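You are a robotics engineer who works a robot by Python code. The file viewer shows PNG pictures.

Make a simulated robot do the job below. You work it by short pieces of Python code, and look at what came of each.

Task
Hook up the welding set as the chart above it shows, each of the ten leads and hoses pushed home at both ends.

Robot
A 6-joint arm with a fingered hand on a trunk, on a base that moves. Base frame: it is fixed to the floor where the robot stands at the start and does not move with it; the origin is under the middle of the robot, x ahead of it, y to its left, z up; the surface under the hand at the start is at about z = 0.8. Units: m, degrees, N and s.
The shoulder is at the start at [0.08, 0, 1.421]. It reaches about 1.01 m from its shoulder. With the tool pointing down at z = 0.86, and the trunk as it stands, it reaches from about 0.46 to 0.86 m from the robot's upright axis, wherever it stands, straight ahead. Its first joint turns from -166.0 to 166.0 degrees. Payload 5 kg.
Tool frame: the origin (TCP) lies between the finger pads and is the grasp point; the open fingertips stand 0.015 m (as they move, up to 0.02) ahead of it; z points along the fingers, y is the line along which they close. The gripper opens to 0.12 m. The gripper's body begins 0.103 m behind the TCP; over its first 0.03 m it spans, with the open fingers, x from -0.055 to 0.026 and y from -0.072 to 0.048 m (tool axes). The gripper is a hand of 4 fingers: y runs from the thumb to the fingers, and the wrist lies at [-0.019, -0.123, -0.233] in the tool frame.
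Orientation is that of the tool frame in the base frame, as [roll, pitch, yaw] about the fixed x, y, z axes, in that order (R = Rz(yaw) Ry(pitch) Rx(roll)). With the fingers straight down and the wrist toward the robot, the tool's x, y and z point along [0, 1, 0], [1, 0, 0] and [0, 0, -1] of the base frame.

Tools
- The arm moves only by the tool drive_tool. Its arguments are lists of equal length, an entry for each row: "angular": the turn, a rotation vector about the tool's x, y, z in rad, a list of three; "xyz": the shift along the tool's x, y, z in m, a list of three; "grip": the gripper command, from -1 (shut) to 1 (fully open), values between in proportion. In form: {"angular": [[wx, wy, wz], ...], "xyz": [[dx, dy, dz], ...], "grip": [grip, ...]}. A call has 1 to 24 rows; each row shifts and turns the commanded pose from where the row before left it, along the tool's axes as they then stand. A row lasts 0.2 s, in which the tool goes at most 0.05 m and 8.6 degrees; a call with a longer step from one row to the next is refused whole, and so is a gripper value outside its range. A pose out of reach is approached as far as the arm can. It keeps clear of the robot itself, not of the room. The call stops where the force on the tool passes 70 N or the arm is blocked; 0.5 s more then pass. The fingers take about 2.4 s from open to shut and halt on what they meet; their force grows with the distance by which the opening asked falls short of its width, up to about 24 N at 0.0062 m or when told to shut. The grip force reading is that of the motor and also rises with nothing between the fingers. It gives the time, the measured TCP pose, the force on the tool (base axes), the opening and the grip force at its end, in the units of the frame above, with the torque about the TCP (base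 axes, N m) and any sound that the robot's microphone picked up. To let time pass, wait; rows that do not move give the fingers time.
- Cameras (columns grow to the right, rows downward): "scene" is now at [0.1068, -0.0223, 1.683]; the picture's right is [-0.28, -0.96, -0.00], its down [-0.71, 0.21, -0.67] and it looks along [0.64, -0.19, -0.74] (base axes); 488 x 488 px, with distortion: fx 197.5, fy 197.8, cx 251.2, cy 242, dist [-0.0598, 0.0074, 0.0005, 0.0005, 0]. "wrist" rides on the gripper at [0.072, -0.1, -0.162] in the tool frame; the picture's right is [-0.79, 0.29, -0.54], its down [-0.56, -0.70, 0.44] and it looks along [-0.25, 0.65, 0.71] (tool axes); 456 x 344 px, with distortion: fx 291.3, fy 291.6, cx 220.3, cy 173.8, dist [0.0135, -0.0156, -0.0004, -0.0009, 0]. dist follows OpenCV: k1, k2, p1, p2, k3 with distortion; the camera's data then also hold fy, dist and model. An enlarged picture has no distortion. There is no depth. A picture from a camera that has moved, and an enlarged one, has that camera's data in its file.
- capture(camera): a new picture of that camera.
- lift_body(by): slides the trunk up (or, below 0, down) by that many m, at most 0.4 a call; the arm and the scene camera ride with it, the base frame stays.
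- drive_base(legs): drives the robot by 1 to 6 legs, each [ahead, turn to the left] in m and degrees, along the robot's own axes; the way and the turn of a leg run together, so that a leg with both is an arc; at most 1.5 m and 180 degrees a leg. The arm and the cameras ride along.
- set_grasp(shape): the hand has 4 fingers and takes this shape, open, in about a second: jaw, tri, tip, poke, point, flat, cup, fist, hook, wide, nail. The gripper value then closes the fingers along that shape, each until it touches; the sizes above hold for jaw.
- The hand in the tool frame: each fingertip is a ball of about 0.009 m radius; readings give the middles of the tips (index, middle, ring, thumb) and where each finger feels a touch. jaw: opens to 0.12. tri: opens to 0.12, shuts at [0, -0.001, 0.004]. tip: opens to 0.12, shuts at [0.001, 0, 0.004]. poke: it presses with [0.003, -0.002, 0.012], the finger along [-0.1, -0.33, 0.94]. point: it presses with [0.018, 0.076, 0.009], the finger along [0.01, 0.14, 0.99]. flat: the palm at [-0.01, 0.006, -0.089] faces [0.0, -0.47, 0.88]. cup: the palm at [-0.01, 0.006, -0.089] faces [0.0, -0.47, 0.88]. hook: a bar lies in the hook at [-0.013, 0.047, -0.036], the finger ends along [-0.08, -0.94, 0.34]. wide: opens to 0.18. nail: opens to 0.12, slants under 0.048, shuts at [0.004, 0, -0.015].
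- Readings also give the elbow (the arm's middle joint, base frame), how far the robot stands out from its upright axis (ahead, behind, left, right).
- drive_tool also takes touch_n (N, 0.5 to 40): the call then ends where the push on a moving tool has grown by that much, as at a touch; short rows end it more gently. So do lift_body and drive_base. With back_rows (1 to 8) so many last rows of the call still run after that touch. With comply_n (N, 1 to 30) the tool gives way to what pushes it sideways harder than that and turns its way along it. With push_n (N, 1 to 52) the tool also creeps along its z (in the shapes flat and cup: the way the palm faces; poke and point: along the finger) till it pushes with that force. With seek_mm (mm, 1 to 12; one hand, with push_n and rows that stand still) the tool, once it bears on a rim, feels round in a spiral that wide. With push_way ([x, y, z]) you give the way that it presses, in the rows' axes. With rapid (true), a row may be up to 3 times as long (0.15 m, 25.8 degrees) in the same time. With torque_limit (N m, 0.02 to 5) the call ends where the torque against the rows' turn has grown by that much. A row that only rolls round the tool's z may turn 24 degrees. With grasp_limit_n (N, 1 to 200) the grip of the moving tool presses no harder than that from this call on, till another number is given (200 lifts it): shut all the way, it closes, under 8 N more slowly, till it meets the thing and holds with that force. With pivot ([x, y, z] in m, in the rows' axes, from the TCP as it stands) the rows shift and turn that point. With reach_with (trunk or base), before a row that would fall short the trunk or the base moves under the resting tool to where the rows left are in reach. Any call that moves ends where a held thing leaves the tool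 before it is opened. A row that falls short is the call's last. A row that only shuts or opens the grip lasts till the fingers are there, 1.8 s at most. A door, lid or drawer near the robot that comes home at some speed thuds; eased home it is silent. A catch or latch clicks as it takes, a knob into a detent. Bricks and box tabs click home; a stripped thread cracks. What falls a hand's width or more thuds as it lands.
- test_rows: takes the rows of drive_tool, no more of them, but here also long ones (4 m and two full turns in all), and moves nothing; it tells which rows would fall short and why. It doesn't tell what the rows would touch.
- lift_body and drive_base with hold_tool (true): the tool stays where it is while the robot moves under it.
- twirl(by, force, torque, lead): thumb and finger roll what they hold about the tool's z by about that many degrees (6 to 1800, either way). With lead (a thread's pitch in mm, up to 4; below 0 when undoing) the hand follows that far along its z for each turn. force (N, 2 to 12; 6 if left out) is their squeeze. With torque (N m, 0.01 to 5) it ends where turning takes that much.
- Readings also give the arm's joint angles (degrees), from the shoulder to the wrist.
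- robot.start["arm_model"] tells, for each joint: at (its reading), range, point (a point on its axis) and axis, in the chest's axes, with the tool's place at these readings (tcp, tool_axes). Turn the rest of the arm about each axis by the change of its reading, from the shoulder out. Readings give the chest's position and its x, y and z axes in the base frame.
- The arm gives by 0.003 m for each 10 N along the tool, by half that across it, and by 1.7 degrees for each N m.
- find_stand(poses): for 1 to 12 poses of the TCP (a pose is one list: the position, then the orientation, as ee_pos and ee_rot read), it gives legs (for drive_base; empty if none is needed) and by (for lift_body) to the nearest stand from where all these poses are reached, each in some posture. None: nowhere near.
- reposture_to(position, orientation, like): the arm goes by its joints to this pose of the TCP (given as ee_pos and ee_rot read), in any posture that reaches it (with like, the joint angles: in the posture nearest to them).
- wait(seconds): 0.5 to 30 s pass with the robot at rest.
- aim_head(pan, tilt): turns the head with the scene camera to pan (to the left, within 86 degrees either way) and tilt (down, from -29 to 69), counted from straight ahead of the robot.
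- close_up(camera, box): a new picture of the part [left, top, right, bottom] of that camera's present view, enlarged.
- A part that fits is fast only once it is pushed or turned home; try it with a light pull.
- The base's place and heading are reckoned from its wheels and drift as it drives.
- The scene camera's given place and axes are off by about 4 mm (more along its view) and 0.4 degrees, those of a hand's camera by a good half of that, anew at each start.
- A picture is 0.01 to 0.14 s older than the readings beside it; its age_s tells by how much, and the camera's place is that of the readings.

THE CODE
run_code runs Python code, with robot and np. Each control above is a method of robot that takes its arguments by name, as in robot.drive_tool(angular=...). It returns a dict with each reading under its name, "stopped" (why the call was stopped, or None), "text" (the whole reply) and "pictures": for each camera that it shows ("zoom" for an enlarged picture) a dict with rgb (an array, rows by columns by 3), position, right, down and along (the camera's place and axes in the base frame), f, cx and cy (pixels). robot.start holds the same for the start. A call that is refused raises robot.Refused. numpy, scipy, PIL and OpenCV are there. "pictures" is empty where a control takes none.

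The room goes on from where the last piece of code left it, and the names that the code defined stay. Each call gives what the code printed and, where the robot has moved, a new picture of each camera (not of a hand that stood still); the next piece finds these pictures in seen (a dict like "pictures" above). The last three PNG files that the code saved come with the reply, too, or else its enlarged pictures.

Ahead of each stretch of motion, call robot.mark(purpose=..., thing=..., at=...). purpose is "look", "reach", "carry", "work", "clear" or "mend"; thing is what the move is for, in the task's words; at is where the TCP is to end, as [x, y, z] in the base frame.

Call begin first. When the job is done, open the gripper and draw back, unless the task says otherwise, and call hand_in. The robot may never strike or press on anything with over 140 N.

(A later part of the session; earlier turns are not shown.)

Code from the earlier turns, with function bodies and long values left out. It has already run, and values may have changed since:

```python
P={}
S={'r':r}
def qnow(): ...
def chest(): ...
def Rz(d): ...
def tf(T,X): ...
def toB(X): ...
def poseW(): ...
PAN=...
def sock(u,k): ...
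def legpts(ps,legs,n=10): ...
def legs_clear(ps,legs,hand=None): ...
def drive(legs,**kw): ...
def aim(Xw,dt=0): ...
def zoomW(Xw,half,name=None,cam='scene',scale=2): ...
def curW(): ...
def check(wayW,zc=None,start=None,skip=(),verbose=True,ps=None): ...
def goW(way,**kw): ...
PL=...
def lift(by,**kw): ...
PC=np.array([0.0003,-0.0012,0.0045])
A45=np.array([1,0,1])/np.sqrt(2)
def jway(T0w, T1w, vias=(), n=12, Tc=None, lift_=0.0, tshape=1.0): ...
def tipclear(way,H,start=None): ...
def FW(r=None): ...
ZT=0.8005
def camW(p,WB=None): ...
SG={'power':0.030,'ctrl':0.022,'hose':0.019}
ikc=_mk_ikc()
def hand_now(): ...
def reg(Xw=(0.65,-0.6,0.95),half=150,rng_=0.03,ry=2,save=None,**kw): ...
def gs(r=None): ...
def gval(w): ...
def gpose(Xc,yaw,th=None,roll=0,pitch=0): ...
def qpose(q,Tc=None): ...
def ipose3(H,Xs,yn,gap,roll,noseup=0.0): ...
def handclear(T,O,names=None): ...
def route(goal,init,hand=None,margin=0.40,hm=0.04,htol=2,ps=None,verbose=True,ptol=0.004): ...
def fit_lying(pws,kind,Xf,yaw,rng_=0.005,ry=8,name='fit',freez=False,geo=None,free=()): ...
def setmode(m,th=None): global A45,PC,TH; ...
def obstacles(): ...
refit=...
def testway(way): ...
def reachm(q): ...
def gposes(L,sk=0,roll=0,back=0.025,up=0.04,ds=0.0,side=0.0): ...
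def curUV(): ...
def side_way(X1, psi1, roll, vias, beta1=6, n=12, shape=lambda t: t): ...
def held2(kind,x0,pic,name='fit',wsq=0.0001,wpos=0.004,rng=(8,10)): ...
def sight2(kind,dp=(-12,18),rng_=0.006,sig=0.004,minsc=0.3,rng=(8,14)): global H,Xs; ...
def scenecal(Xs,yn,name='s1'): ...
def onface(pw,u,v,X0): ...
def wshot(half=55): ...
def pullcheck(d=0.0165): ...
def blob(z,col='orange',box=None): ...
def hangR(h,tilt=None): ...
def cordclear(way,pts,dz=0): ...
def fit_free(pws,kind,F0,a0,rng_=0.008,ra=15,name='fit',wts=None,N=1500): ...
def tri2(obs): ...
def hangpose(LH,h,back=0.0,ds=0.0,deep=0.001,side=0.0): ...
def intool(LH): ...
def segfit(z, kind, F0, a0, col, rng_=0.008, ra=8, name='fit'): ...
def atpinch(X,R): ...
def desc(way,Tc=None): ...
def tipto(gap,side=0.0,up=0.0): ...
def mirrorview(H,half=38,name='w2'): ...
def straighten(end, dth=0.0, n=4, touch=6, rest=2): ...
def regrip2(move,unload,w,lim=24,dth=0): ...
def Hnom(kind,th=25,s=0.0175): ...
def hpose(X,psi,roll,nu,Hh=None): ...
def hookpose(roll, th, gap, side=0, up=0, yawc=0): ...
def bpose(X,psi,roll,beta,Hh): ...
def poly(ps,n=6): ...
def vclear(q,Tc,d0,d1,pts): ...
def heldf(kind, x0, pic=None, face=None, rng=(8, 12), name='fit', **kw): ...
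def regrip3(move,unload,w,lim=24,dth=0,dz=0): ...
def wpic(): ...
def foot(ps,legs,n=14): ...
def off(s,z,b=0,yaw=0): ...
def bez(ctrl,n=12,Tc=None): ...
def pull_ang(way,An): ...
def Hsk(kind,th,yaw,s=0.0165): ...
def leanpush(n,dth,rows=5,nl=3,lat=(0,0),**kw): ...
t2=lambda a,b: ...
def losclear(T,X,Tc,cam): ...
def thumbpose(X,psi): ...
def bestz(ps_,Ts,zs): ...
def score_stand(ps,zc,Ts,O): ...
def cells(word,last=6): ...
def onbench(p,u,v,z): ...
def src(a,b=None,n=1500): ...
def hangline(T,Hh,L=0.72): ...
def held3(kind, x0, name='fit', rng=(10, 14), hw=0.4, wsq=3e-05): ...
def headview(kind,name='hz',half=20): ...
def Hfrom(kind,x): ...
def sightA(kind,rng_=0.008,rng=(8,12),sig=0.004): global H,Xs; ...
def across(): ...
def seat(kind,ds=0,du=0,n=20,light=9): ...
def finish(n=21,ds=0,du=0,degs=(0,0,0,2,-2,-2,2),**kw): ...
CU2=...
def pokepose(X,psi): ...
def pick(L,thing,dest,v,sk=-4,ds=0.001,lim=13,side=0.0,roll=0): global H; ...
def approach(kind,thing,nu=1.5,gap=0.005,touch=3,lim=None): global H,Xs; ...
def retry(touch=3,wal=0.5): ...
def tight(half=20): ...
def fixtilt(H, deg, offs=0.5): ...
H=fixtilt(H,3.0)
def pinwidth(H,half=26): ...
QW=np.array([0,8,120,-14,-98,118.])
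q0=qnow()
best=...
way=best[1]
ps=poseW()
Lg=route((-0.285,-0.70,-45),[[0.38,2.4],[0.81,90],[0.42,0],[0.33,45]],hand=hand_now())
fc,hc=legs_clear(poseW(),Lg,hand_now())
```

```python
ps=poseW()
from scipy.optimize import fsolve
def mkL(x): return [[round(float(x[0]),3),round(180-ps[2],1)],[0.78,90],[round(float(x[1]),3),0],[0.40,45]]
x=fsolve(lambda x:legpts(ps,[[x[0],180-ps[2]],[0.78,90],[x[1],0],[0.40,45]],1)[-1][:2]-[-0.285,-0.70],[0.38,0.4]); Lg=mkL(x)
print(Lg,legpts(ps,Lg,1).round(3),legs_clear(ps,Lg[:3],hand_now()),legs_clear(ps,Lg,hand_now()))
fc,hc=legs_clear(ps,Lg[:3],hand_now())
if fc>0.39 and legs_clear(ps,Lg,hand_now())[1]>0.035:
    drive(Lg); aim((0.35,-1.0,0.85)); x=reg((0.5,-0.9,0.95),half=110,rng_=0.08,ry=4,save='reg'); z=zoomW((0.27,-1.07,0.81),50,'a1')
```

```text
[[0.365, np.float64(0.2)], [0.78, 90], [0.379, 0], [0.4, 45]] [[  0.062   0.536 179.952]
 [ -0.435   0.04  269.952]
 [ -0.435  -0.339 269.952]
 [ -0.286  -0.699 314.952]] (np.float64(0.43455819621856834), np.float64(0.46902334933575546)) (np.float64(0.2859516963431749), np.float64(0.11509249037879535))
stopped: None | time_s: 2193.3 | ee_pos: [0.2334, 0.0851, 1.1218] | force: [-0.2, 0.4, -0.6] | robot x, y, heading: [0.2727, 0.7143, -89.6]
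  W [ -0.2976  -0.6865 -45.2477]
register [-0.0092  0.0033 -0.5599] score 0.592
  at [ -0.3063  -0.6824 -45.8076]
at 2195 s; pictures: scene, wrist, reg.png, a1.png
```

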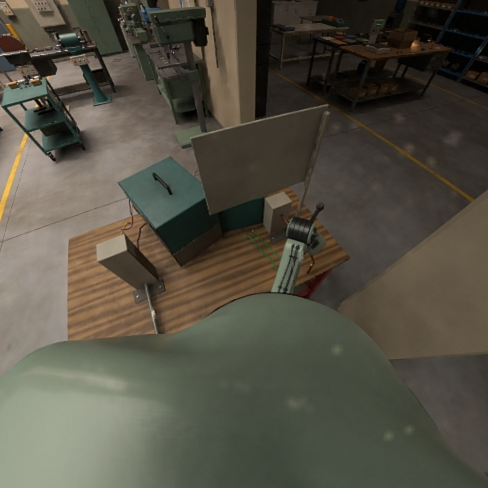

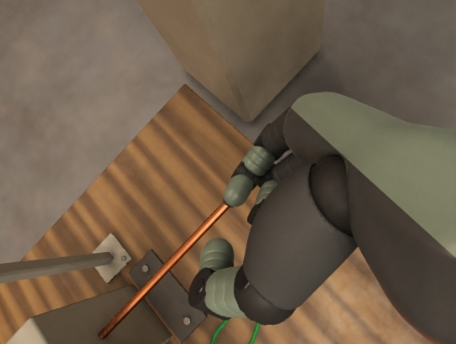

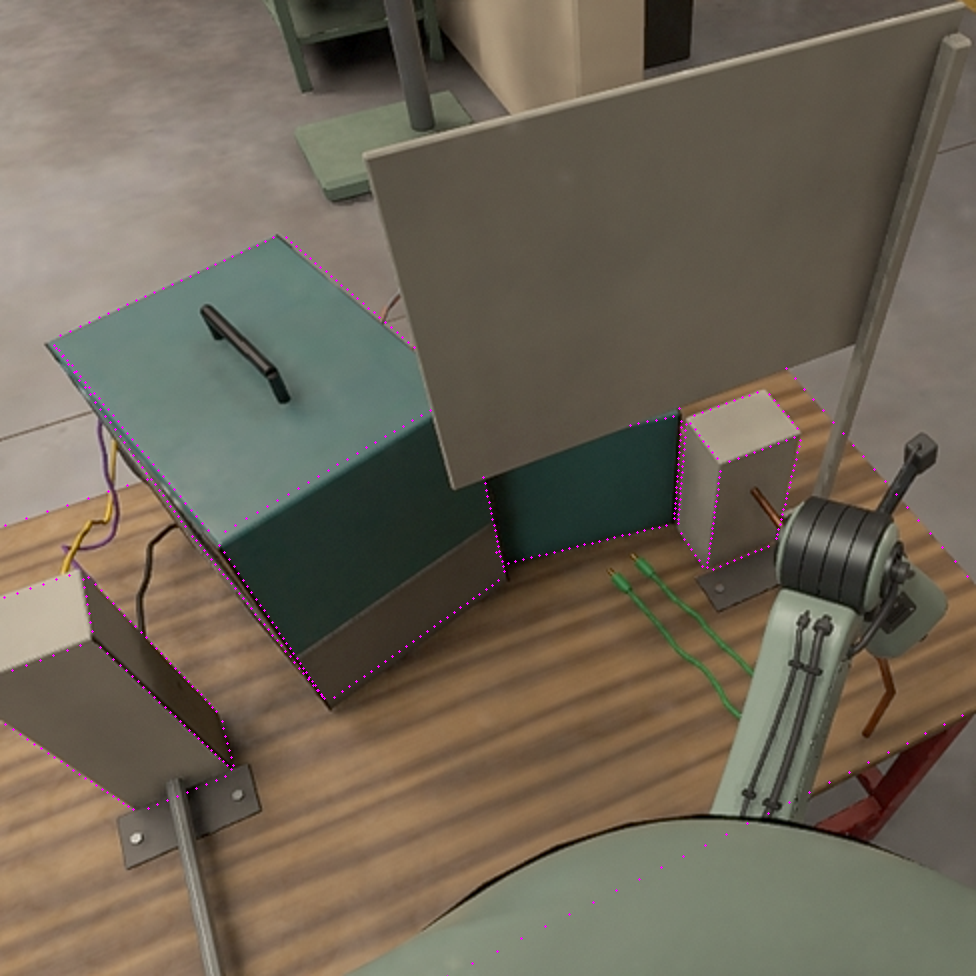

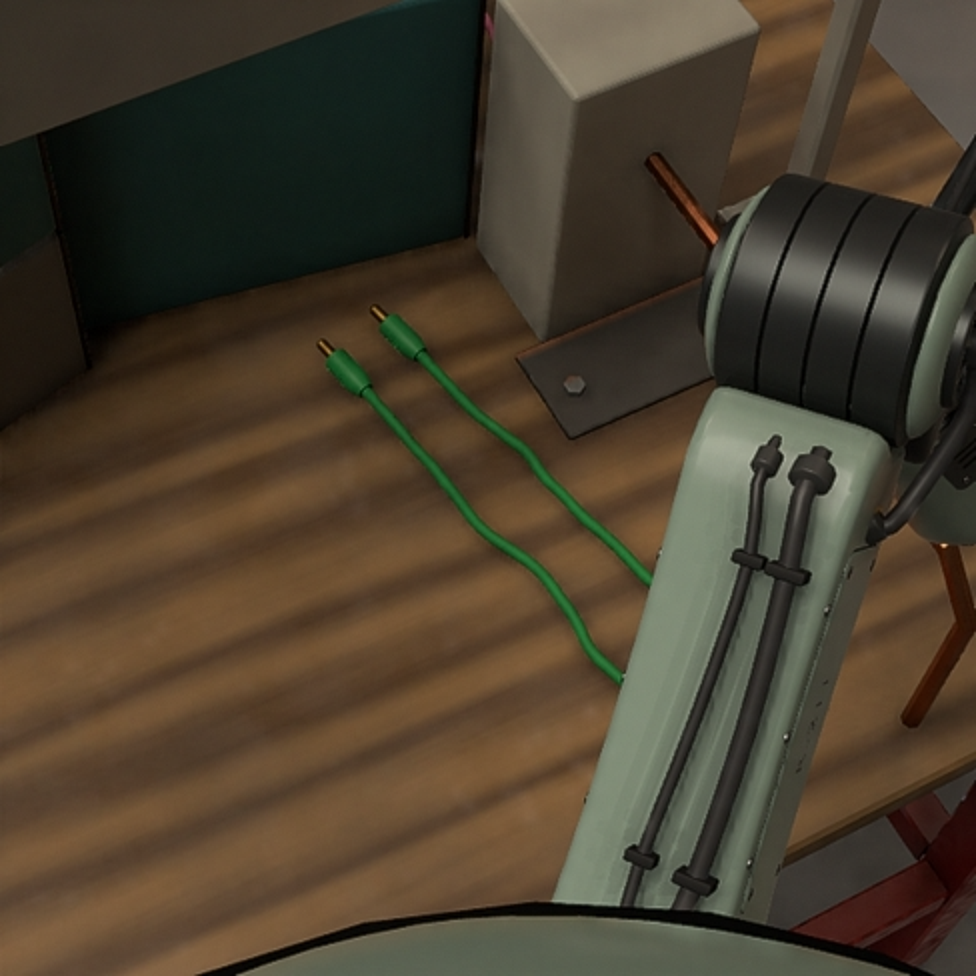

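```python
z=zoomW((0.38,-1.05,0.81),22,'a2',scale=2); pa=camW(z); p1=camW(P['a1']); LG=[]
for (u,v),(u2,v2) in (((334,356),(364,388)),((388,320),(419,353))):
    F=onbench(p1,u/2,v/2,ZT+0.008); B=onbench(p1,u2/2,v2/2,ZT+0.008); LG.append(fit_lying([pa],'hose',F,np.degrees(np.arctan2(*(F-B)[1::-1])),name='fit',rng_=0.005,ry=6))
print(LG)
cg1=np.array([onbench(p1,u/2,v/2,ZT+0.003) for u,v in ((372,397),(410,443),(478,525),(535,567),(590,647),(620,680))]); cg2=np.array([onbench(p1,u/2,v/2,ZT+0.003) for u,v in ((427,360),(475,412),(523,450),(575,510),(650,582))]); print(cg1.round(3),cg2.round(3))
Fm=(LG[0]['F']+LG[1]['F'])/2; a_=Rz(15)[:,0]; lf=Rz(15)[:,1]
Lg1=dict(F=LG[0]['F']+lf*0.05-a_*0.004,a=Rz(24)[:,0],yaw=24.,kind='hose'); G,Tp=gposes(Lg1,-3,ds=0.003)
PS_=[pokepose(np.r_[(Fm-a_*0.035)[:2],0.85],15),pokepose(np.r_[(Fm-a_*0.035)[:2],0.8115],15),pokepose(np.r_[(Fm-a_*0.035+lf*0.06)[:2],0.8115],20),Tp,G]
for zc in (1.545,1.5,1.46,1.42):
    Tc=S['WB']@chest(); Tc[2,3]=zc; qs=[ikc(np.linalg.inv(Tc)@T) for T in PS_]; print(zc,[None if q is None else (q.round(0).astype(int).tolist(),round(reachm(q)*1000)) for q in qs[1::3]])
```

```text
lying F [ 0.3953 -1.0261  0.8085] yaw 13.3 shift [-1.7  0.8  1.7] score 0.63
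lying F [ 0.4048 -1.0686  0.8085] yaw 15.0 shift [-2.   1.5  4.3] score 0.65
[{'F': array([ 0.3953, -1.0261,  0.8085]), 'a': array([0.9733, 0.2295, 0.    ]), 'yaw': np.float64(13.265943264857622), 'kind': 'hose'}, {'F': array([ 0.4048, -1.0686,  0.8085]), 'a': array([0.9661, 0.2583, 0.    ]), 'yaw': np.float64(14.970344164064265), 'kind': 'hose'}]
[[ 0.361 -1.036  0.804]
 [ 0.321 -1.042  0.804]
 [ 0.251 -1.052  0.804]
 [ 0.211 -1.069  0.804]
 [ 0.151 -1.071  0.804]
 [ 0.125 -1.076  0.804]] [[ 0.371 -1.08   0.804]
 [ 0.323 -1.088  0.804]
 [ 0.285 -1.102  0.804]
 [ 0.234 -1.109  0.804]
 [ 0.172 -1.124  0.804]]
1.545 [([-24, 39, 19, -44, -33, 89], 1), ([-27, 28, 34, -37, -28, 85], 13)]
1.5 [([-24, 30, 45, -31, -47, 73], 31), ([-27, 22, 52, -27, -39, 73], 45)]
1.46 [([-24, 27, 57, -28, -55, 67], 56), ([-27, 20, 63, -23, -47, 68], 73)]
1.42 [([-24, 26, 65, -26, -61, 63], 79), ([-27, 18, 72, -21, -54, 64], 99)]
at 2195 s; pictures: a2.png, fit.png
```

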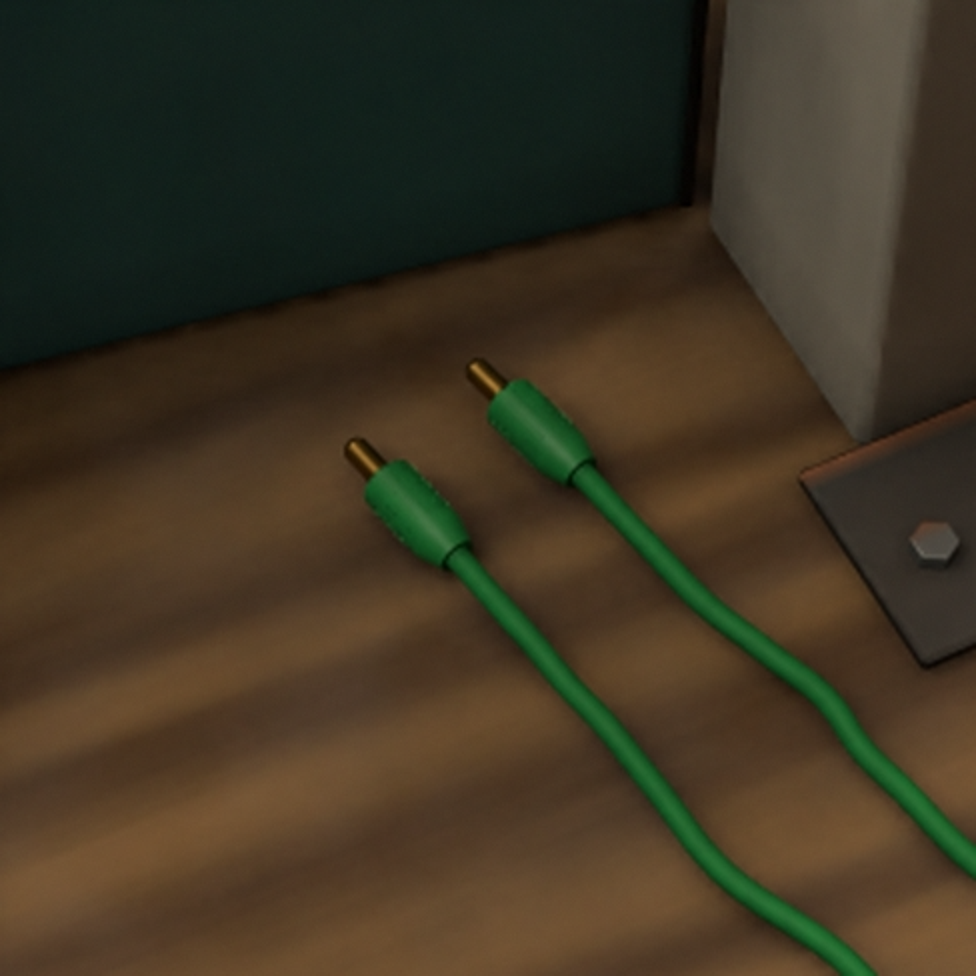

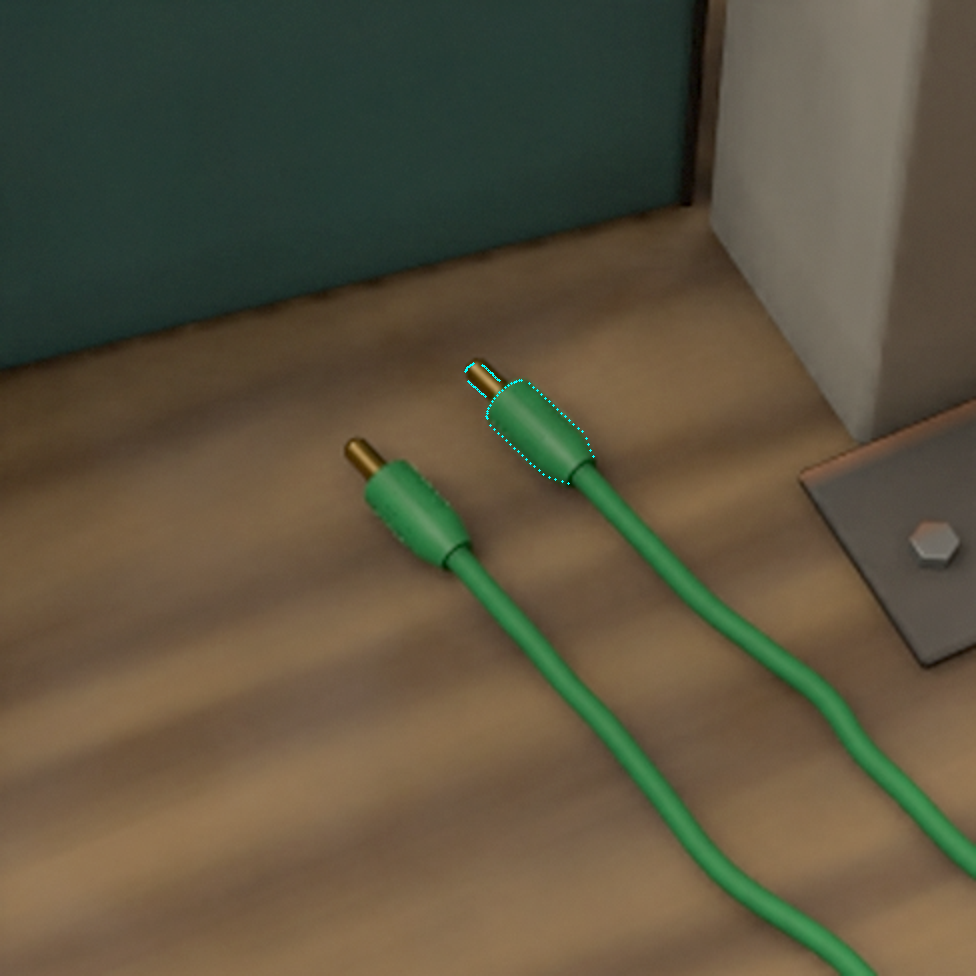

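```python
Pm=Fm-a_*0.040
print(vclear(qnow(),S['WB']@chest(),0,-0.075,poly([(0.03,-1.21,0.97),(0.35,-1.21,0.97)])))
robot.mark(purpose='reach',thing='green hose plugs, to part them',at=toB(pokepose(np.r_[Pm[:2],0.8115],15)[:3,3]).tolist())
r=robot.set_grasp(shape='poke'); S['r']=r; print(r['fingertips']); PK=np.array(r['fingertips'][0])
lift(-0.075)
TA=pokepose(np.r_[(Pm-a_*0.01)[:2],0.85],15); c0=curW()[:3,3]
way=jway(curW(),TA,[np.array([0.17,-1.06,0.93]),np.array([0.26,-1.07,0.86])],n=12); ck=check(way); print(handclear(TA,obstacles()))
if ck and ck[0]>3 and ck[1]>0.015 and testway(way):
    r=goW(way,quiet=True); print(r['stopped'],tf(curW(),PK),r['fingertips'])
    z=zoomW(Fm-a_*0.02,70,'w1',cam='wrist',scale=0); LGw=[fit_lying([camW(z)],'hose',L_['F'],L_['yaw'],rng_=0.008,ry=6,name='fit%d'%i) for i,L_ in enumerate(LG)]
```

```text
[0.137, 0.123, 0.109, 0.095, 0.081, 0.068]
[[0.0035, 0.0062, 0.0051], [-0.0138, -0.0049, -0.0518], [-0.0343, -0.0077, -0.0619], [0.0128, -0.0004, -0.045]]
stopped: None | time_s: 2198.1 | ee_pos: [0.2344, 0.0837, 1.0471] | chest position: [0.2694, 0.7123, 1.4694]
joint margin 15 [ -1.   8. 120. -15. -97. 117.] clear 0.029 ('gp', 'idxPIP') max step 4 end q [-23.  24.  66. -25. -60.  63.]
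{}
every row is in reach
None [ 0.3512 -1.0601  0.8501] [[0.0036, 0.0014, 0.0038], [-0.0129, -0.0047, -0.0559], [-0.033, -0.0088, -0.0651], [0.0079, -0.0033, -0.048]]
lying F [ 0.3955 -1.0286  0.8085] yaw 12.2 shift [ 0.2 -2.5 -1. ] score 0.70
lying F [ 0.4043 -1.0705  0.8085] yaw 13.0 shift [-0.4 -2.  -2. ] score 0.68
at 2201 s; pictures: scene, wrist, fit0.png, fit1.png
```

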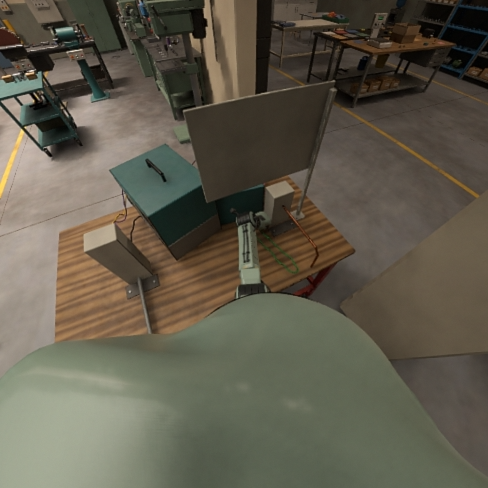

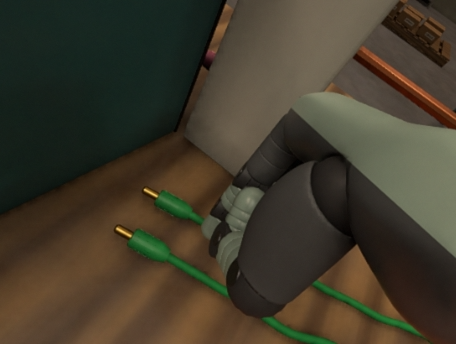

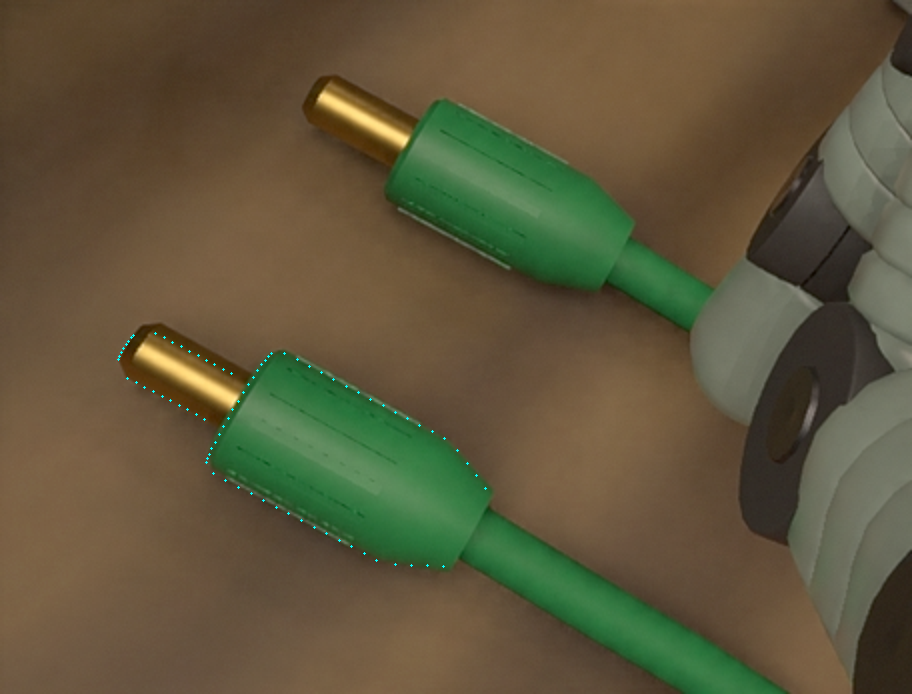

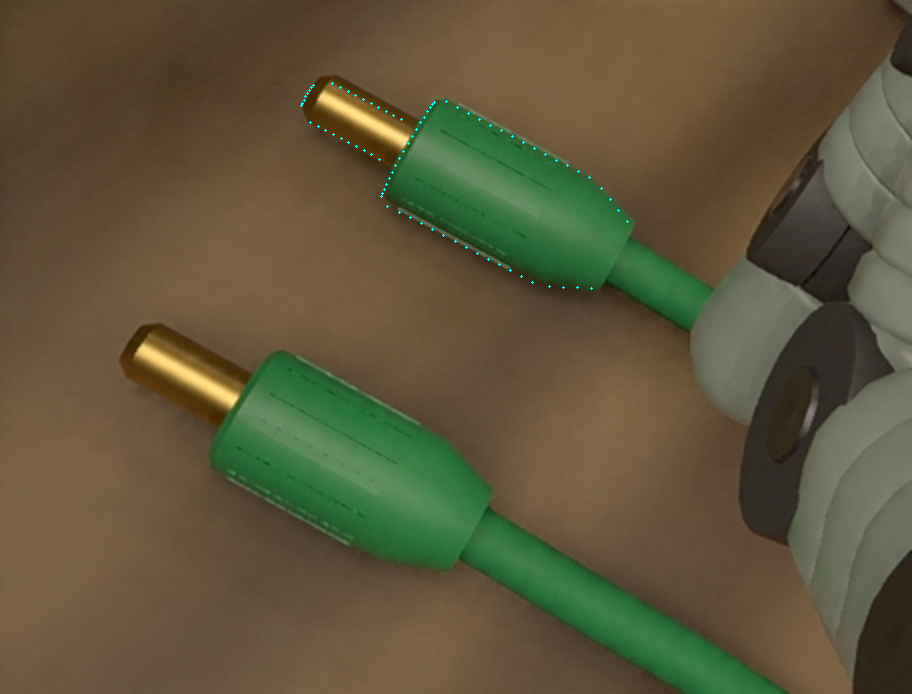

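```python
PK=np.array(S['r']['fingertips'][0]); Fm=(LGw[0]['F']+LGw[1]['F'])/2; a_=Rz(13)[:,0]; lf=Rz(13)[:,1]
pts=[(-0.042,0.0,0.825,15),(-0.037,0.002,0.8118,15),(-0.035,0.015,0.8115,16),(-0.037,0.035,0.8115,18),(-0.041,0.052,0.8115,20),(-0.046,0.066,0.8115,21)]
way=[pokepose(np.r_[(Fm+a_*s+lf*l)[:2],z_],p_) for s,l,z_,p_ in pts]; ck=check(way,skip=('table',))
if ck and ck[0]>3 and testway(way):
    robot.mark(purpose='work',thing='green hose plugs, parted for grasping',at=toB(way[-1][:3,3]).tolist())
    r=goW(way,vmax=0.012,wmax=5,quiet=True,touch_n=5); print(r['stopped'],tf(curW(),PK),r.get('touch')); FW(r)
    z=zoomW(Fm+lf*0.045-a_*0.02,90,'w1',cam='wrist',scale=0)
```

```text
joint margin 40 [-24.  28.  54. -28. -53.  68.] clear 0.028 ('gp', 'idxPIP') max step 6 end q [-27.  19.  67. -26. -56.  63.]
every row is in reach
None [ 0.3398 -0.9949  0.811 ] None
  F W [-0.2 -0.2  0.4] T W [-0.022 -0.021  0.02 ] tips [0.0027, 0.0021, 0.0042] [0.0079, -0.0033, -0.048]
at 2206 s; pictures: scene, wrist, 2348_zoom.png
```

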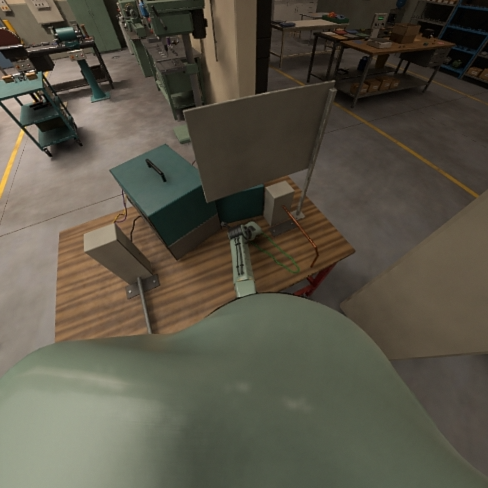

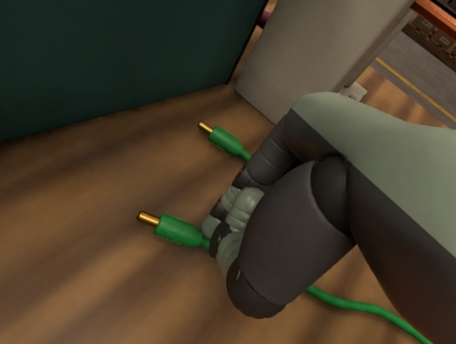

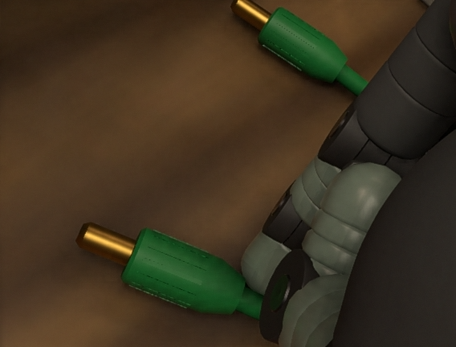

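```python
pz=camW(z); F=onbench(pz,133,256,ZT+0.008); B=onbench(pz,243,294,ZT+0.008); LA=fit_lying([pz],'hose',F,np.degrees(np.arctan2(*(F-B)[1::-1])),name=None,rng_=0.004,ry=6)
setmode('nail',20); GA,TpA=gposes(LA,-3,ds=0.003); print('twin off',Rz(-LA['yaw'])@(LGw[1]['F']-LA['F']))
robot.mark(purpose='reach',thing='green hose plug',at=toB(GA[:3,3]).tolist())
T1=curW().copy(); T1[:3,3]+=[-0.002,-0.004,0.02]; T2=gpose(tf(TpA,PC)+[-0.015,-0.005,0.035],LA['yaw']-3); ck=check([T1,T2],skip=('table',))
if ck and ck[0]>3 and ck[1]>0.02:
    r=goW([T1,T2],vmax=0.03,quiet=True); r=robot.set_grasp(shape='nail'); S['r']=r; print(r['fingertips'])
    S['grip']=gval(0.030); r=goW(jway(curW(),TpA,n=6),grip=S['grip'],vmax=0.012,quiet=True); print(r['stopped']); gs(); LA=refit(LA,half=60,rng_=0.008,ry=8)
```

```text
lying F [ 0.3699 -0.9688  0.8085] yaw 26.4 shift [ 0.7  0.1 -2.1] score 0.68
twin off [-0.0144 -0.1065  0.    ]
joint margin 50 [-24.  12.  85. -15. -58.  55.] clear 0.088 ('chart', 'wrist') max step 6 end q [-24.  12.  85. -15. -58.  55.]
[[0.0005, 0.066, 0.0044], [-0.0129, -0.0047, -0.0559], [-0.033, -0.0088, -0.0651], [-0.0002, -0.0667, 0.0029]]
None
  grip 2210.7 0.0336 8.2 [0.0025, 0.0253, -0.0158] [0.0027, -0.0278, -0.0165] None
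lying F [ 0.3684 -0.9663  0.8085] yaw 27.2 shift [-1.5  2.5  0.8] score 0.71
at 2211 s; pictures: scene, wrist, fit.png
```

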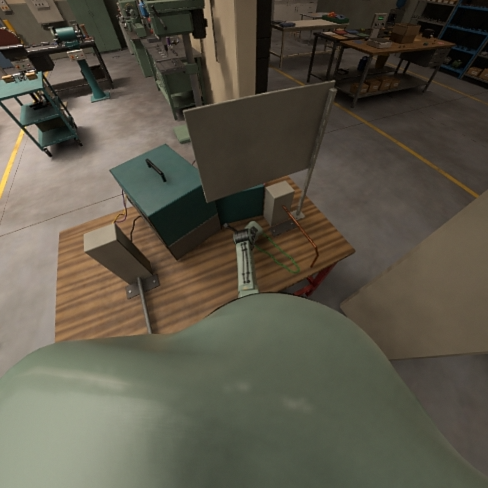

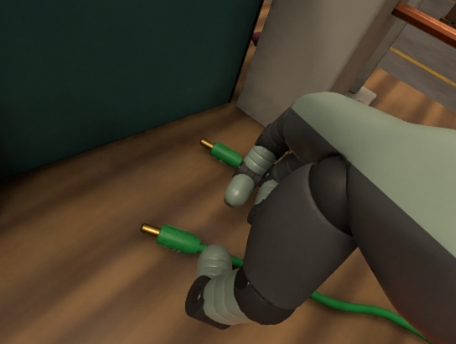

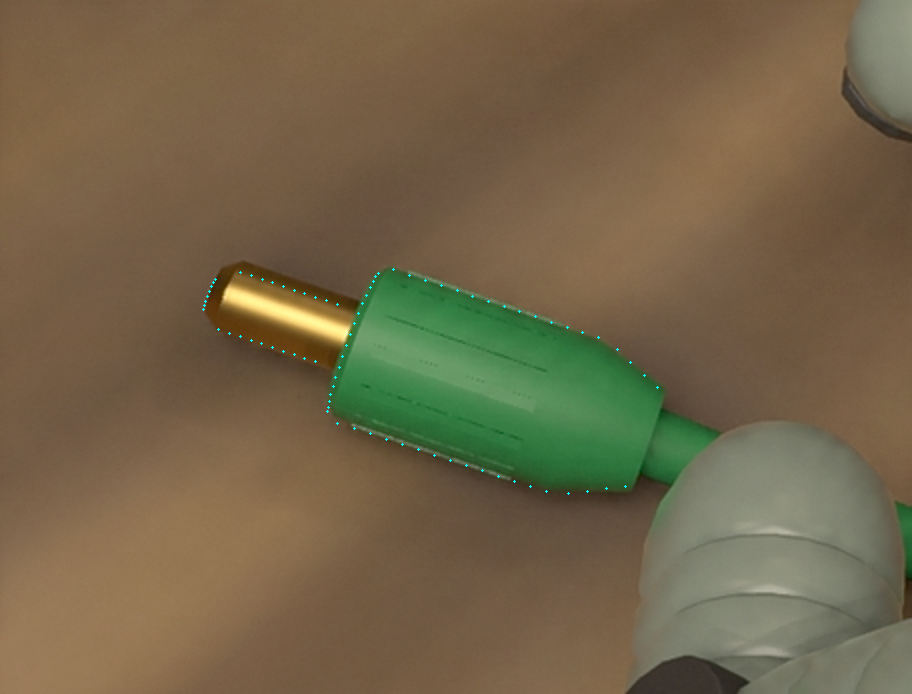

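```python
print(PL)
O=obstacles()
for th in (17,20,26):
    setmode('nail',th); Hn=dict(tip=PC+A45*0.033,a=A45)
    for u,k,rolls in (('gp','ARGON',(-30,-45,-60,-75)),('wf','GAS',(0,-20,-40))):
        for roll in rolls: print(th,k,roll,[handclear(ipose3(Hn,sock(u,k),PAN[u]['yaw'],g,roll,nu),O) for g,nu in ((0.03,5),(-0.015,0))])
setmode('nail',20)
```

```text
{'power': {'r': 0.012, 'body': 0.038, 'cone': 0.008, 'pin': 0.015, 'pr': 0.0042}, 'ctrl': {'r': 0.0097, 'body': 0.027, 'cone': 0.008, 'pin': 0.015, 'pr': 0.0055}, 'hose': {'r': 0.008, 'body': 0.0245, 'cone': 0.008, 'pin': 0.015, 'pr': 0.003}}
17 ARGON -30 [{'wf': 0.006}, {'wf': 0.015, 'gp': 0.008}]
17 ARGON -45 [{'wf': 0.013}, {'wf': 0.022, 'gp': 0.007}]
17 ARGON -60 [{'wf': 0.022}, {'gp': 0.007}]
17 ARGON -75 [{'table': 0.026}, {'table': 0.029, 'gp': 0.007}]
17 GAS 0 [{'plug wf CONTROL': 0.017}, {'wf': 0.008, 'plug wf CONTROL': 0.016}]
17 GAS -20 [{'plug wf CONTROL': 0.027}, {'wf': 0.008, 'plug wf CONTROL': 0.028}]
17 GAS -40 [{}, {'wf': 0.008}]
20 ARGON -30 [{'wf': 0.005}, {'wf': 0.015, 'gp': 0.007}]
20 ARGON -45 [{'wf': 0.013}, {'wf': 0.022, 'gp': 0.007}]
20 ARGON -60 [{'wf': 0.022}, {'gp': 0.007}]
20 ARGON -75 [{'table': 0.025}, {'table': 0.028, 'gp': 0.007}]
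20 GAS 0 [{'plug wf CONTROL': 0.017}, {'wf': 0.008, 'plug wf CONTROL': 0.016}]
20 GAS -20 [{'plug wf CONTROL': 0.027}, {'wf': 0.008, 'plug wf CONTROL': 0.028}]
20 GAS -40 [{}, {'wf': 0.008}]
26 ARGON -30 [{'wf': 0.004}, {'wf': 0.014, 'gp': 0.007}]
26 ARGON -45 [{'wf': 0.013}, {'wf': 0.022, 'gp': 0.007}]
26 ARGON -60 [{'wf': 0.022}, {'gp': 0.007}]
26 ARGON -75 [{'table': 0.022}, {'table': 0.025, 'gp': 0.007}]
26 GAS 0 [{'plug wf CONTROL': 0.018}, {'wf': 0.008, 'plug wf CONTROL': 0.015}]
26 GAS -20 [{'plug wf CONTROL': 0.027}, {'wf': 0.008, 'plug wf CONTROL': 0.028}]
26 GAS -40 [{}, {'wf': 0.008}]
at 2211 s; pictures: none, as the robot has not moved
```

```python
z=zoomW(LA['F']-LA['a']*0.01,60,'w1',cam='wrist',scale=0); pz=camW(z); SG['gas']=SG['hose']
for pr in (0.003,0.0034,0.0037,0.004):
    PL['gas']=dict(r=0.008,body=0.0245,cone=0.008,pin=0.015,pr=pr); print(pr); L_=fit_lying([pz],'gas',LA['F'],LA['yaw'],rng_=0.002,ry=3,name=None)
PL['gas']['pr']=0.0036; LA=fit_lying([pz],'gas',LA['F'],LA['yaw'],rng_=0.002,ry=3,name='fit0')
L3=pick(LA,'green hose plug',sock('wf','GAS'),[-0.012,-0.006,0.03],sk=-3,ds=0.003)
```

```text
0.003
lying F [ 0.3684 -0.9663  0.8085] yaw 27.2 shift [ 0. -0. -0.] score 0.70
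0.0034
lying F [ 0.3684 -0.9662  0.8085] yaw 27.5 shift [-0.   0.1  0.3] score 0.63
0.0037
lying F [ 0.3682 -0.9659  0.8085] yaw 28.7 shift [-0.2  0.4  1.5] score 0.59
0.004
lying F [ 0.3682 -0.9657  0.8085] yaw 29.3 shift [-0.3  0.6  2.1] score 0.56
lying F [ 0.3683 -0.9659  0.8085] yaw 28.5 shift [-0.2  0.3  1.3] score 0.60
down: stopped in row 4: th Pc err mm [-0.3 -0.1 -0.5] z 0.811 touch None [[0.0047, 0.0252, -0.0133], [-0.0106, -0.0037, -0.0559], [-0.033, -0.0088, -0.0651], [0.0035, -0.0249, -0.0175]] [-27.  18.  64. -20. -44.  62.]
lying F [ 0.3688 -0.9665  0.8085] yaw 25.5 shift [ 0.5 -0.6 -3. ] score 0.65
axis off pinch: y -4.1 up(toward palm) -1.2, behind face 17.2 yaw -0.1 th_eff 20.1
None 2215.7 Pc [ 0.3527 -0.9736  0.8086] [[0.0047, 0.0125, -0.0154], [-0.011, -0.0018, -0.0688], [-0.0329, -0.0052, -0.0784], [0.0031, -0.018, -0.0178]] [[0.0036, 0.0058, -0.0144], None, None, [0.0031, -0.0113, -0.0159]]
  F W [-0.2 -0.2  3.1] T W [0.015 0.042 0.01 ] tips [0.0047, 0.0125, -0.0154] [0.0031, -0.018, -0.0178]
  grip 2215.7 0.0111 13.0 [0.0047, 0.0125, -0.0154] [0.0031, -0.018, -0.0178] ([0.0036, 0.0058, -0.0144], [0.0031, -0.0113, -0.0159])
None
  grip 2217.0 0.0094 6.0 [0.0056, 0.012, -0.0143] [0.0032, -0.018, -0.0175] ([0.005, 0.005, -0.0136], [0.0037, -0.0094, -0.0161])
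held3 [-0.1 -1.9 18.  -0.5 -2.3] score 0.80 tip [ 0.0341 -0.0025 -0.0006] next [(0.79, -3, 2), (0.79, -3, 2), (0.79, -3, 2), (0.79, 0, -3), (0.79, 0, -3), (0.79, 0, -3), (0.79, -3, 2)]
[-25.  15.  73. -17. -49.  57.]
at 2217 s; pictures: scene, wrist, fit0.png, fit.png
```

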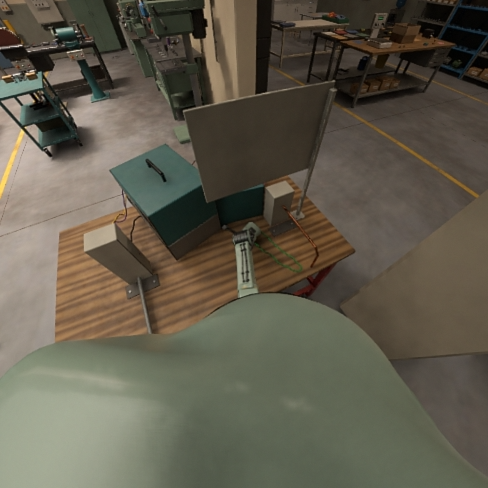

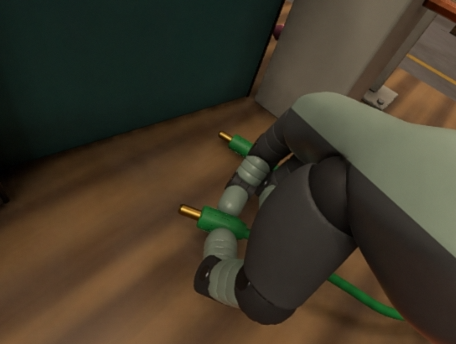

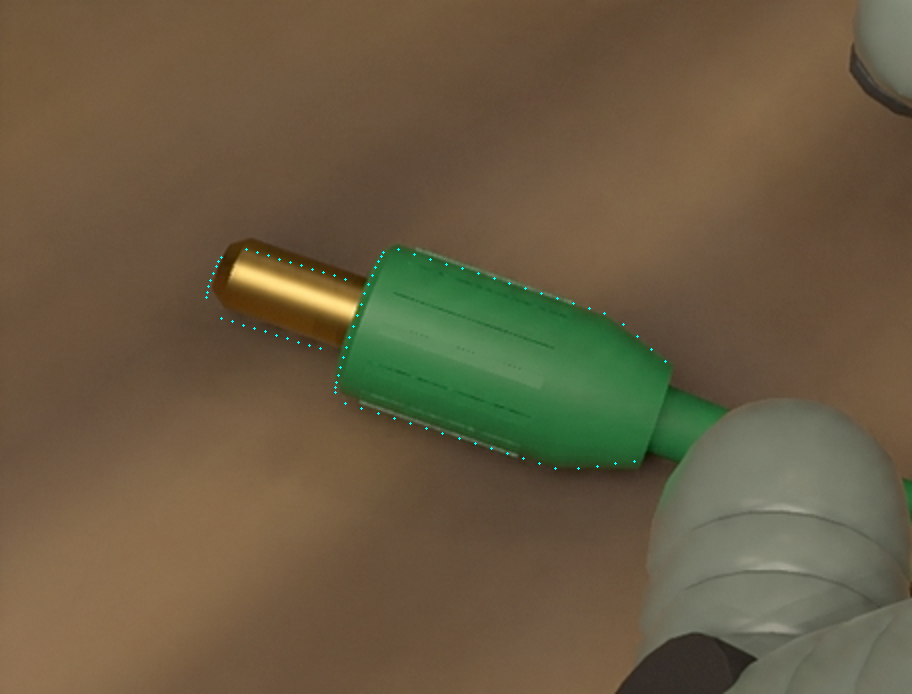

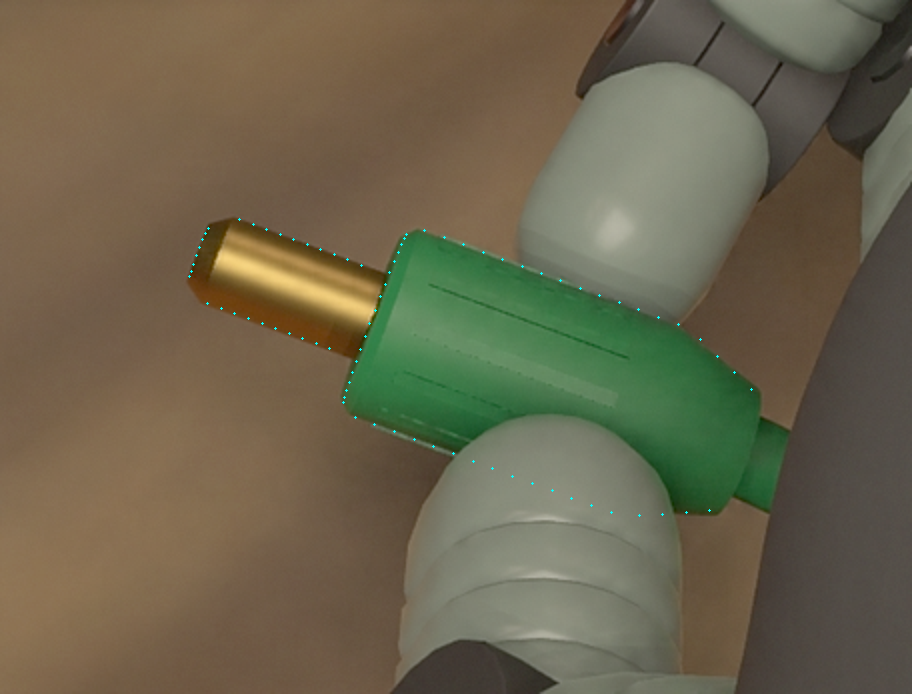

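```python
cs=cells('hang_at'); print(cs)
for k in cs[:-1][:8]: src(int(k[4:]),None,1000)
for q in ([-20,57,129,-8,-70,102],[0,57,129,-8,-70,102],[28,62,129,-8,-70,102]): desc([qpose(q)])
```

```text
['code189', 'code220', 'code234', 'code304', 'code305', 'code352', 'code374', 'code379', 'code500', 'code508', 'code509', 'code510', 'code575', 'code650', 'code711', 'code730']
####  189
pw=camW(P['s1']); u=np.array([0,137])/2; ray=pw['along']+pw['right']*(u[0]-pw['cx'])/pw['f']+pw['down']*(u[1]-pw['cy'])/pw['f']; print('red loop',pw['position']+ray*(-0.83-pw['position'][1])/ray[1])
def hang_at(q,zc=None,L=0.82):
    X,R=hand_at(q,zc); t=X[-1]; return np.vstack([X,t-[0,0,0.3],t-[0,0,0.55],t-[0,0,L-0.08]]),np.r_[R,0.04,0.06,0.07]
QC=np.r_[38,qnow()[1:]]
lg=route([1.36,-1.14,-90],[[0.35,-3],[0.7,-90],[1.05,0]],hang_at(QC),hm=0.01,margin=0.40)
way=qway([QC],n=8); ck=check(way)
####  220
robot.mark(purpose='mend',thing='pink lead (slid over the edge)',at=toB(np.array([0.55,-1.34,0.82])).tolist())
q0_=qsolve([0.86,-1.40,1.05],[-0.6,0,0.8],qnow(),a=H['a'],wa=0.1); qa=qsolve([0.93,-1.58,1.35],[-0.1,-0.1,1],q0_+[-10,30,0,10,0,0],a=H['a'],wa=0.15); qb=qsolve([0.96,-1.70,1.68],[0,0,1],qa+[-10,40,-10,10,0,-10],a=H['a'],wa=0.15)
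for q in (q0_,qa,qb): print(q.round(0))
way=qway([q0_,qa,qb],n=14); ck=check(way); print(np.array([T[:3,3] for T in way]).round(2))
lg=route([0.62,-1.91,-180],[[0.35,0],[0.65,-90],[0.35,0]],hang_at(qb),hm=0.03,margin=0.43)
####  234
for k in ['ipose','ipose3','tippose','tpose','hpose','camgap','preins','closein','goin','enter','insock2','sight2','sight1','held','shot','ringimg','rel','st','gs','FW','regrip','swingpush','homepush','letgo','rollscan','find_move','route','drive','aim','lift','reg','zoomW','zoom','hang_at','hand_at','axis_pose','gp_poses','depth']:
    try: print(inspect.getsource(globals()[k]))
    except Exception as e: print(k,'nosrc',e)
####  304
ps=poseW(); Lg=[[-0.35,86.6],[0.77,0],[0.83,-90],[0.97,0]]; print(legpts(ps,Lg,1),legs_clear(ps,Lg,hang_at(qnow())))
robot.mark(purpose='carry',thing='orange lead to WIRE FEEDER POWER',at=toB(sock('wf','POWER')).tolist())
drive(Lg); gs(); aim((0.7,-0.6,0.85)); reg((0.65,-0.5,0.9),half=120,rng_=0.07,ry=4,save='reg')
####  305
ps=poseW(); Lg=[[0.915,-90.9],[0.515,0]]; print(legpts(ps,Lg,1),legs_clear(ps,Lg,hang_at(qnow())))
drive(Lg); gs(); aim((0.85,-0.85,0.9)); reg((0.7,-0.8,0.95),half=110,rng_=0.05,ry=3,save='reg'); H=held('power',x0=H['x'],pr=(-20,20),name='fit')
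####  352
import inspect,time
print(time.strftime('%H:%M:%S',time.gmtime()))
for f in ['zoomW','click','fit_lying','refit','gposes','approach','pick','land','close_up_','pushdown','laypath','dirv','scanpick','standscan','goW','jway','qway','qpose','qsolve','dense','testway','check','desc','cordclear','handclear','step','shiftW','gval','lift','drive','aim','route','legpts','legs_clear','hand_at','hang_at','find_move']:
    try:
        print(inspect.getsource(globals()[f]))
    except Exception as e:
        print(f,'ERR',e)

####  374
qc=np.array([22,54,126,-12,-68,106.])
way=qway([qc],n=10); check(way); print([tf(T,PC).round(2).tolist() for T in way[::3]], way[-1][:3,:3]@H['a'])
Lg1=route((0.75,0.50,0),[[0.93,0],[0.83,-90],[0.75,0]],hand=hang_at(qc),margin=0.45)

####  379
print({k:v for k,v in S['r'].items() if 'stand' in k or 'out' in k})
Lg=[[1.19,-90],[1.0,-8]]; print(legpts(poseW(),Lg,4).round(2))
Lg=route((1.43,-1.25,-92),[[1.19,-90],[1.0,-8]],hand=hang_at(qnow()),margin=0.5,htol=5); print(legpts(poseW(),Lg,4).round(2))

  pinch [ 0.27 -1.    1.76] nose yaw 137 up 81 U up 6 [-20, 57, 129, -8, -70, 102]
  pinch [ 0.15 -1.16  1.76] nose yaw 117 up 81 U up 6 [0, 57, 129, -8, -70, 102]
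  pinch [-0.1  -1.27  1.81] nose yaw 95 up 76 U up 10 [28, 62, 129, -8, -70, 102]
at 2217 s; pictures: none, as the robot has not moved
```

```python
QC=np.array([-5,57,129,-8,-70,102.]); q0=qnow()
for cs in ([[-22,0,95,-12,-60,55],[-10,5,135,-10,-95,85]],[[-20,-3,100,-12,-62,55],[-8,8,132,-10,-90,85]]):
    way=bez([q0]+cs+[QC],n=20); ck=check(way); tipclear(way,H); desc(way[::2])
testway(way)
```

```text
joint margin 5 [ -6.  46. 130.  -8. -75.  98.] clear 0.031 ('table', 'idx') max step 5 end q [ -5.  57. 129.  -8. -70. 102.]
tip clear 0.034 table 0 / 102
  pinch [ 0.32 -0.98  0.84] nose yaw 25 up -2 U up -88 [-25, 13, 76, -16, -51, 57]
  pinch [ 0.3  -0.99  0.86] nose yaw 22 up -0 U up -88 [-23, 10, 84, -15, -55, 58]
  pinch [ 0.29 -1.    0.9 ] nose yaw 17 up 3 U up -86 [-21, 8, 92, -14, -61, 61]
  pinch [ 0.28 -1.02  0.95] nose yaw 11 up 8 U up -81 [-19, 8, 100, -13, -66, 65]
  pinch [ 0.28 -1.05  1.03] nose yaw 4 up 15 U up -74 [-17, 9, 108, -12, -71, 70]
  pinch [ 0.28 -1.08  1.12] nose yaw -2 up 25 U up -65 [-15, 13, 115, -11, -75, 75]
  pinch [ 0.28 -1.11  1.23] nose yaw -8 up 36 U up -53 [-12, 19, 121, -10, -78, 81]
  pinch [ 0.27 -1.13  1.35] nose yaw -13 up 50 U up -39 [-10, 26, 126, -10, -79, 88]
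  pinch [ 0.25 -1.15  1.5 ] nose yaw -14 up 67 U up -23 [-8, 37, 129, -9, -77, 94]
  pinch [ 0.21 -1.14  1.67] nose yaw 23 up 85 U up -4 [-6, 50, 130, -8, -73, 99]
joint margin 6 [ -5.  53. 129.  -8. -72. 101.] clear 0.031 ('table', 'idx') max step 5 end q [ -5.  57. 129.  -8. -70. 102.]
tip clear 0.034 table 0 / 103
  pinch [ 0.32 -0.98  0.84] nose yaw 25 up -2 U up -88 [-25, 13, 77, -16, -51, 57]
  pinch [ 0.29 -0.99  0.86] nose yaw 21 up -0 U up -88 [-23, 9, 85, -15, -56, 58]
  pinch [ 0.28 -1.01  0.9 ] nose yaw 15 up 4 U up -86 [-20, 7, 93, -14, -61, 61]
  pinch [ 0.27 -1.03  0.96] nose yaw 9 up 9 U up -81 [-18, 7, 101, -13, -66, 65]
  pinch [ 0.27 -1.06  1.04] nose yaw 3 up 17 U up -73 [-16, 9, 109, -12, -70, 70]
  pinch [ 0.28 -1.09  1.13] nose yaw -3 up 26 U up -63 [-13, 13, 115, -11, -74, 75]
  pinch [ 0.28 -1.12  1.24] nose yaw -8 up 38 U up -52 [-11, 19, 121, -10, -76, 81]
  pinch [ 0.27 -1.15  1.37] nose yaw -12 up 52 U up -38 [-9, 27, 125, -10, -77, 88]
  pinch [ 0.25 -1.16  1.51] nose yaw -12 up 68 U up -22 [-7, 37, 128, -9, -76, 94]
  pinch [ 0.21 -1.14  1.67] nose yaw 31 up 85 U up -4 [-6, 50, 129, -8, -73, 99]
every row is in reach
at 2217 s; pictures: scene, wrist
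```

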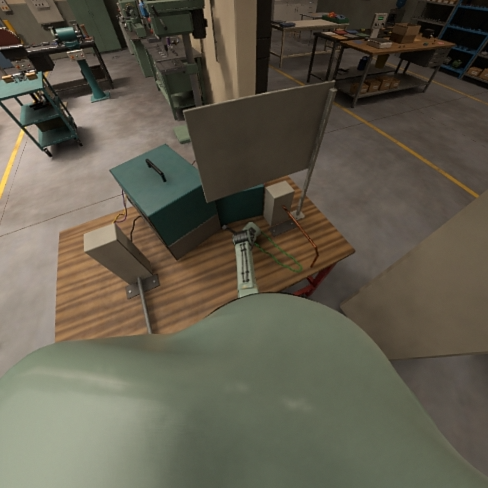

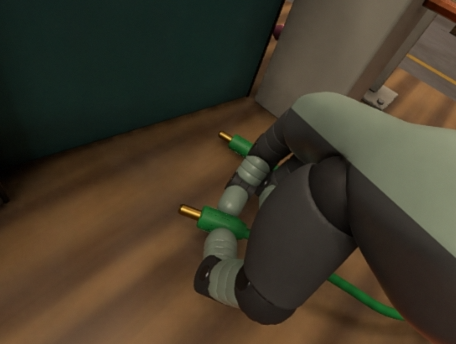

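```python
QC=np.array([-12,57,128,-8,-70,102.])
way=bez([q0,[-21,-12,100,-12,-62,55],[-15,-10,134,-10,-88,85],QC],n=22); ck=check(way); desc(way[1::3])
if ck and ck[0]>3 and ck[1]>0.025 and testway(way):
    robot.mark(purpose='carry',thing='green hose to WIRE FEEDER GAS',at=toB(sock('wf','GAS')).tolist())
    r=goW(way,vmax=0.04,quiet=True); print(r['stopped'],r.get('text','')[:0],qnow().round(0)); gs(); FW(r)
    H=held3('gas',H['x'],rng=(10,12)); z=zoomW((0.22,-1.05,1.3),130,'a1')
```

```text
joint margin 6 [-13.  43. 129.  -8. -73.  98.] clear 0.012 ('table', 'idx') max step 4 end q [-12.  57. 128.  -8. -70. 102.]
  pinch [ 0.28 -0.97  0.82] nose yaw 24 up -3 U up -86 [-24, 8, 80, -16, -53, 58]
  pinch [ 0.23 -0.97  0.84] nose yaw 18 up -1 U up -84 [-22, 1, 92, -14, -59, 60]
  pinch [ 0.22 -0.98  0.89] nose yaw 11 up 4 U up -82 [-20, -1, 103, -13, -66, 65]
  pinch [ 0.23 -1.    0.99] nose yaw 3 up 14 U up -74 [-18, 1, 113, -11, -71, 72]
  pinch [ 0.26 -1.04  1.12] nose yaw -5 up 29 U up -60 [-16, 8, 121, -10, -75, 80]
  pinch [ 0.29 -1.08  1.31] nose yaw -10 up 49 U up -40 [-14, 21, 126, -9, -76, 89]
  pinch [ 0.28 -1.1   1.56] nose yaw -6 up 75 U up -15 [-13, 40, 129, -9, -74, 97]
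at 2217 s; pictures: none, as the robot has not moved
```

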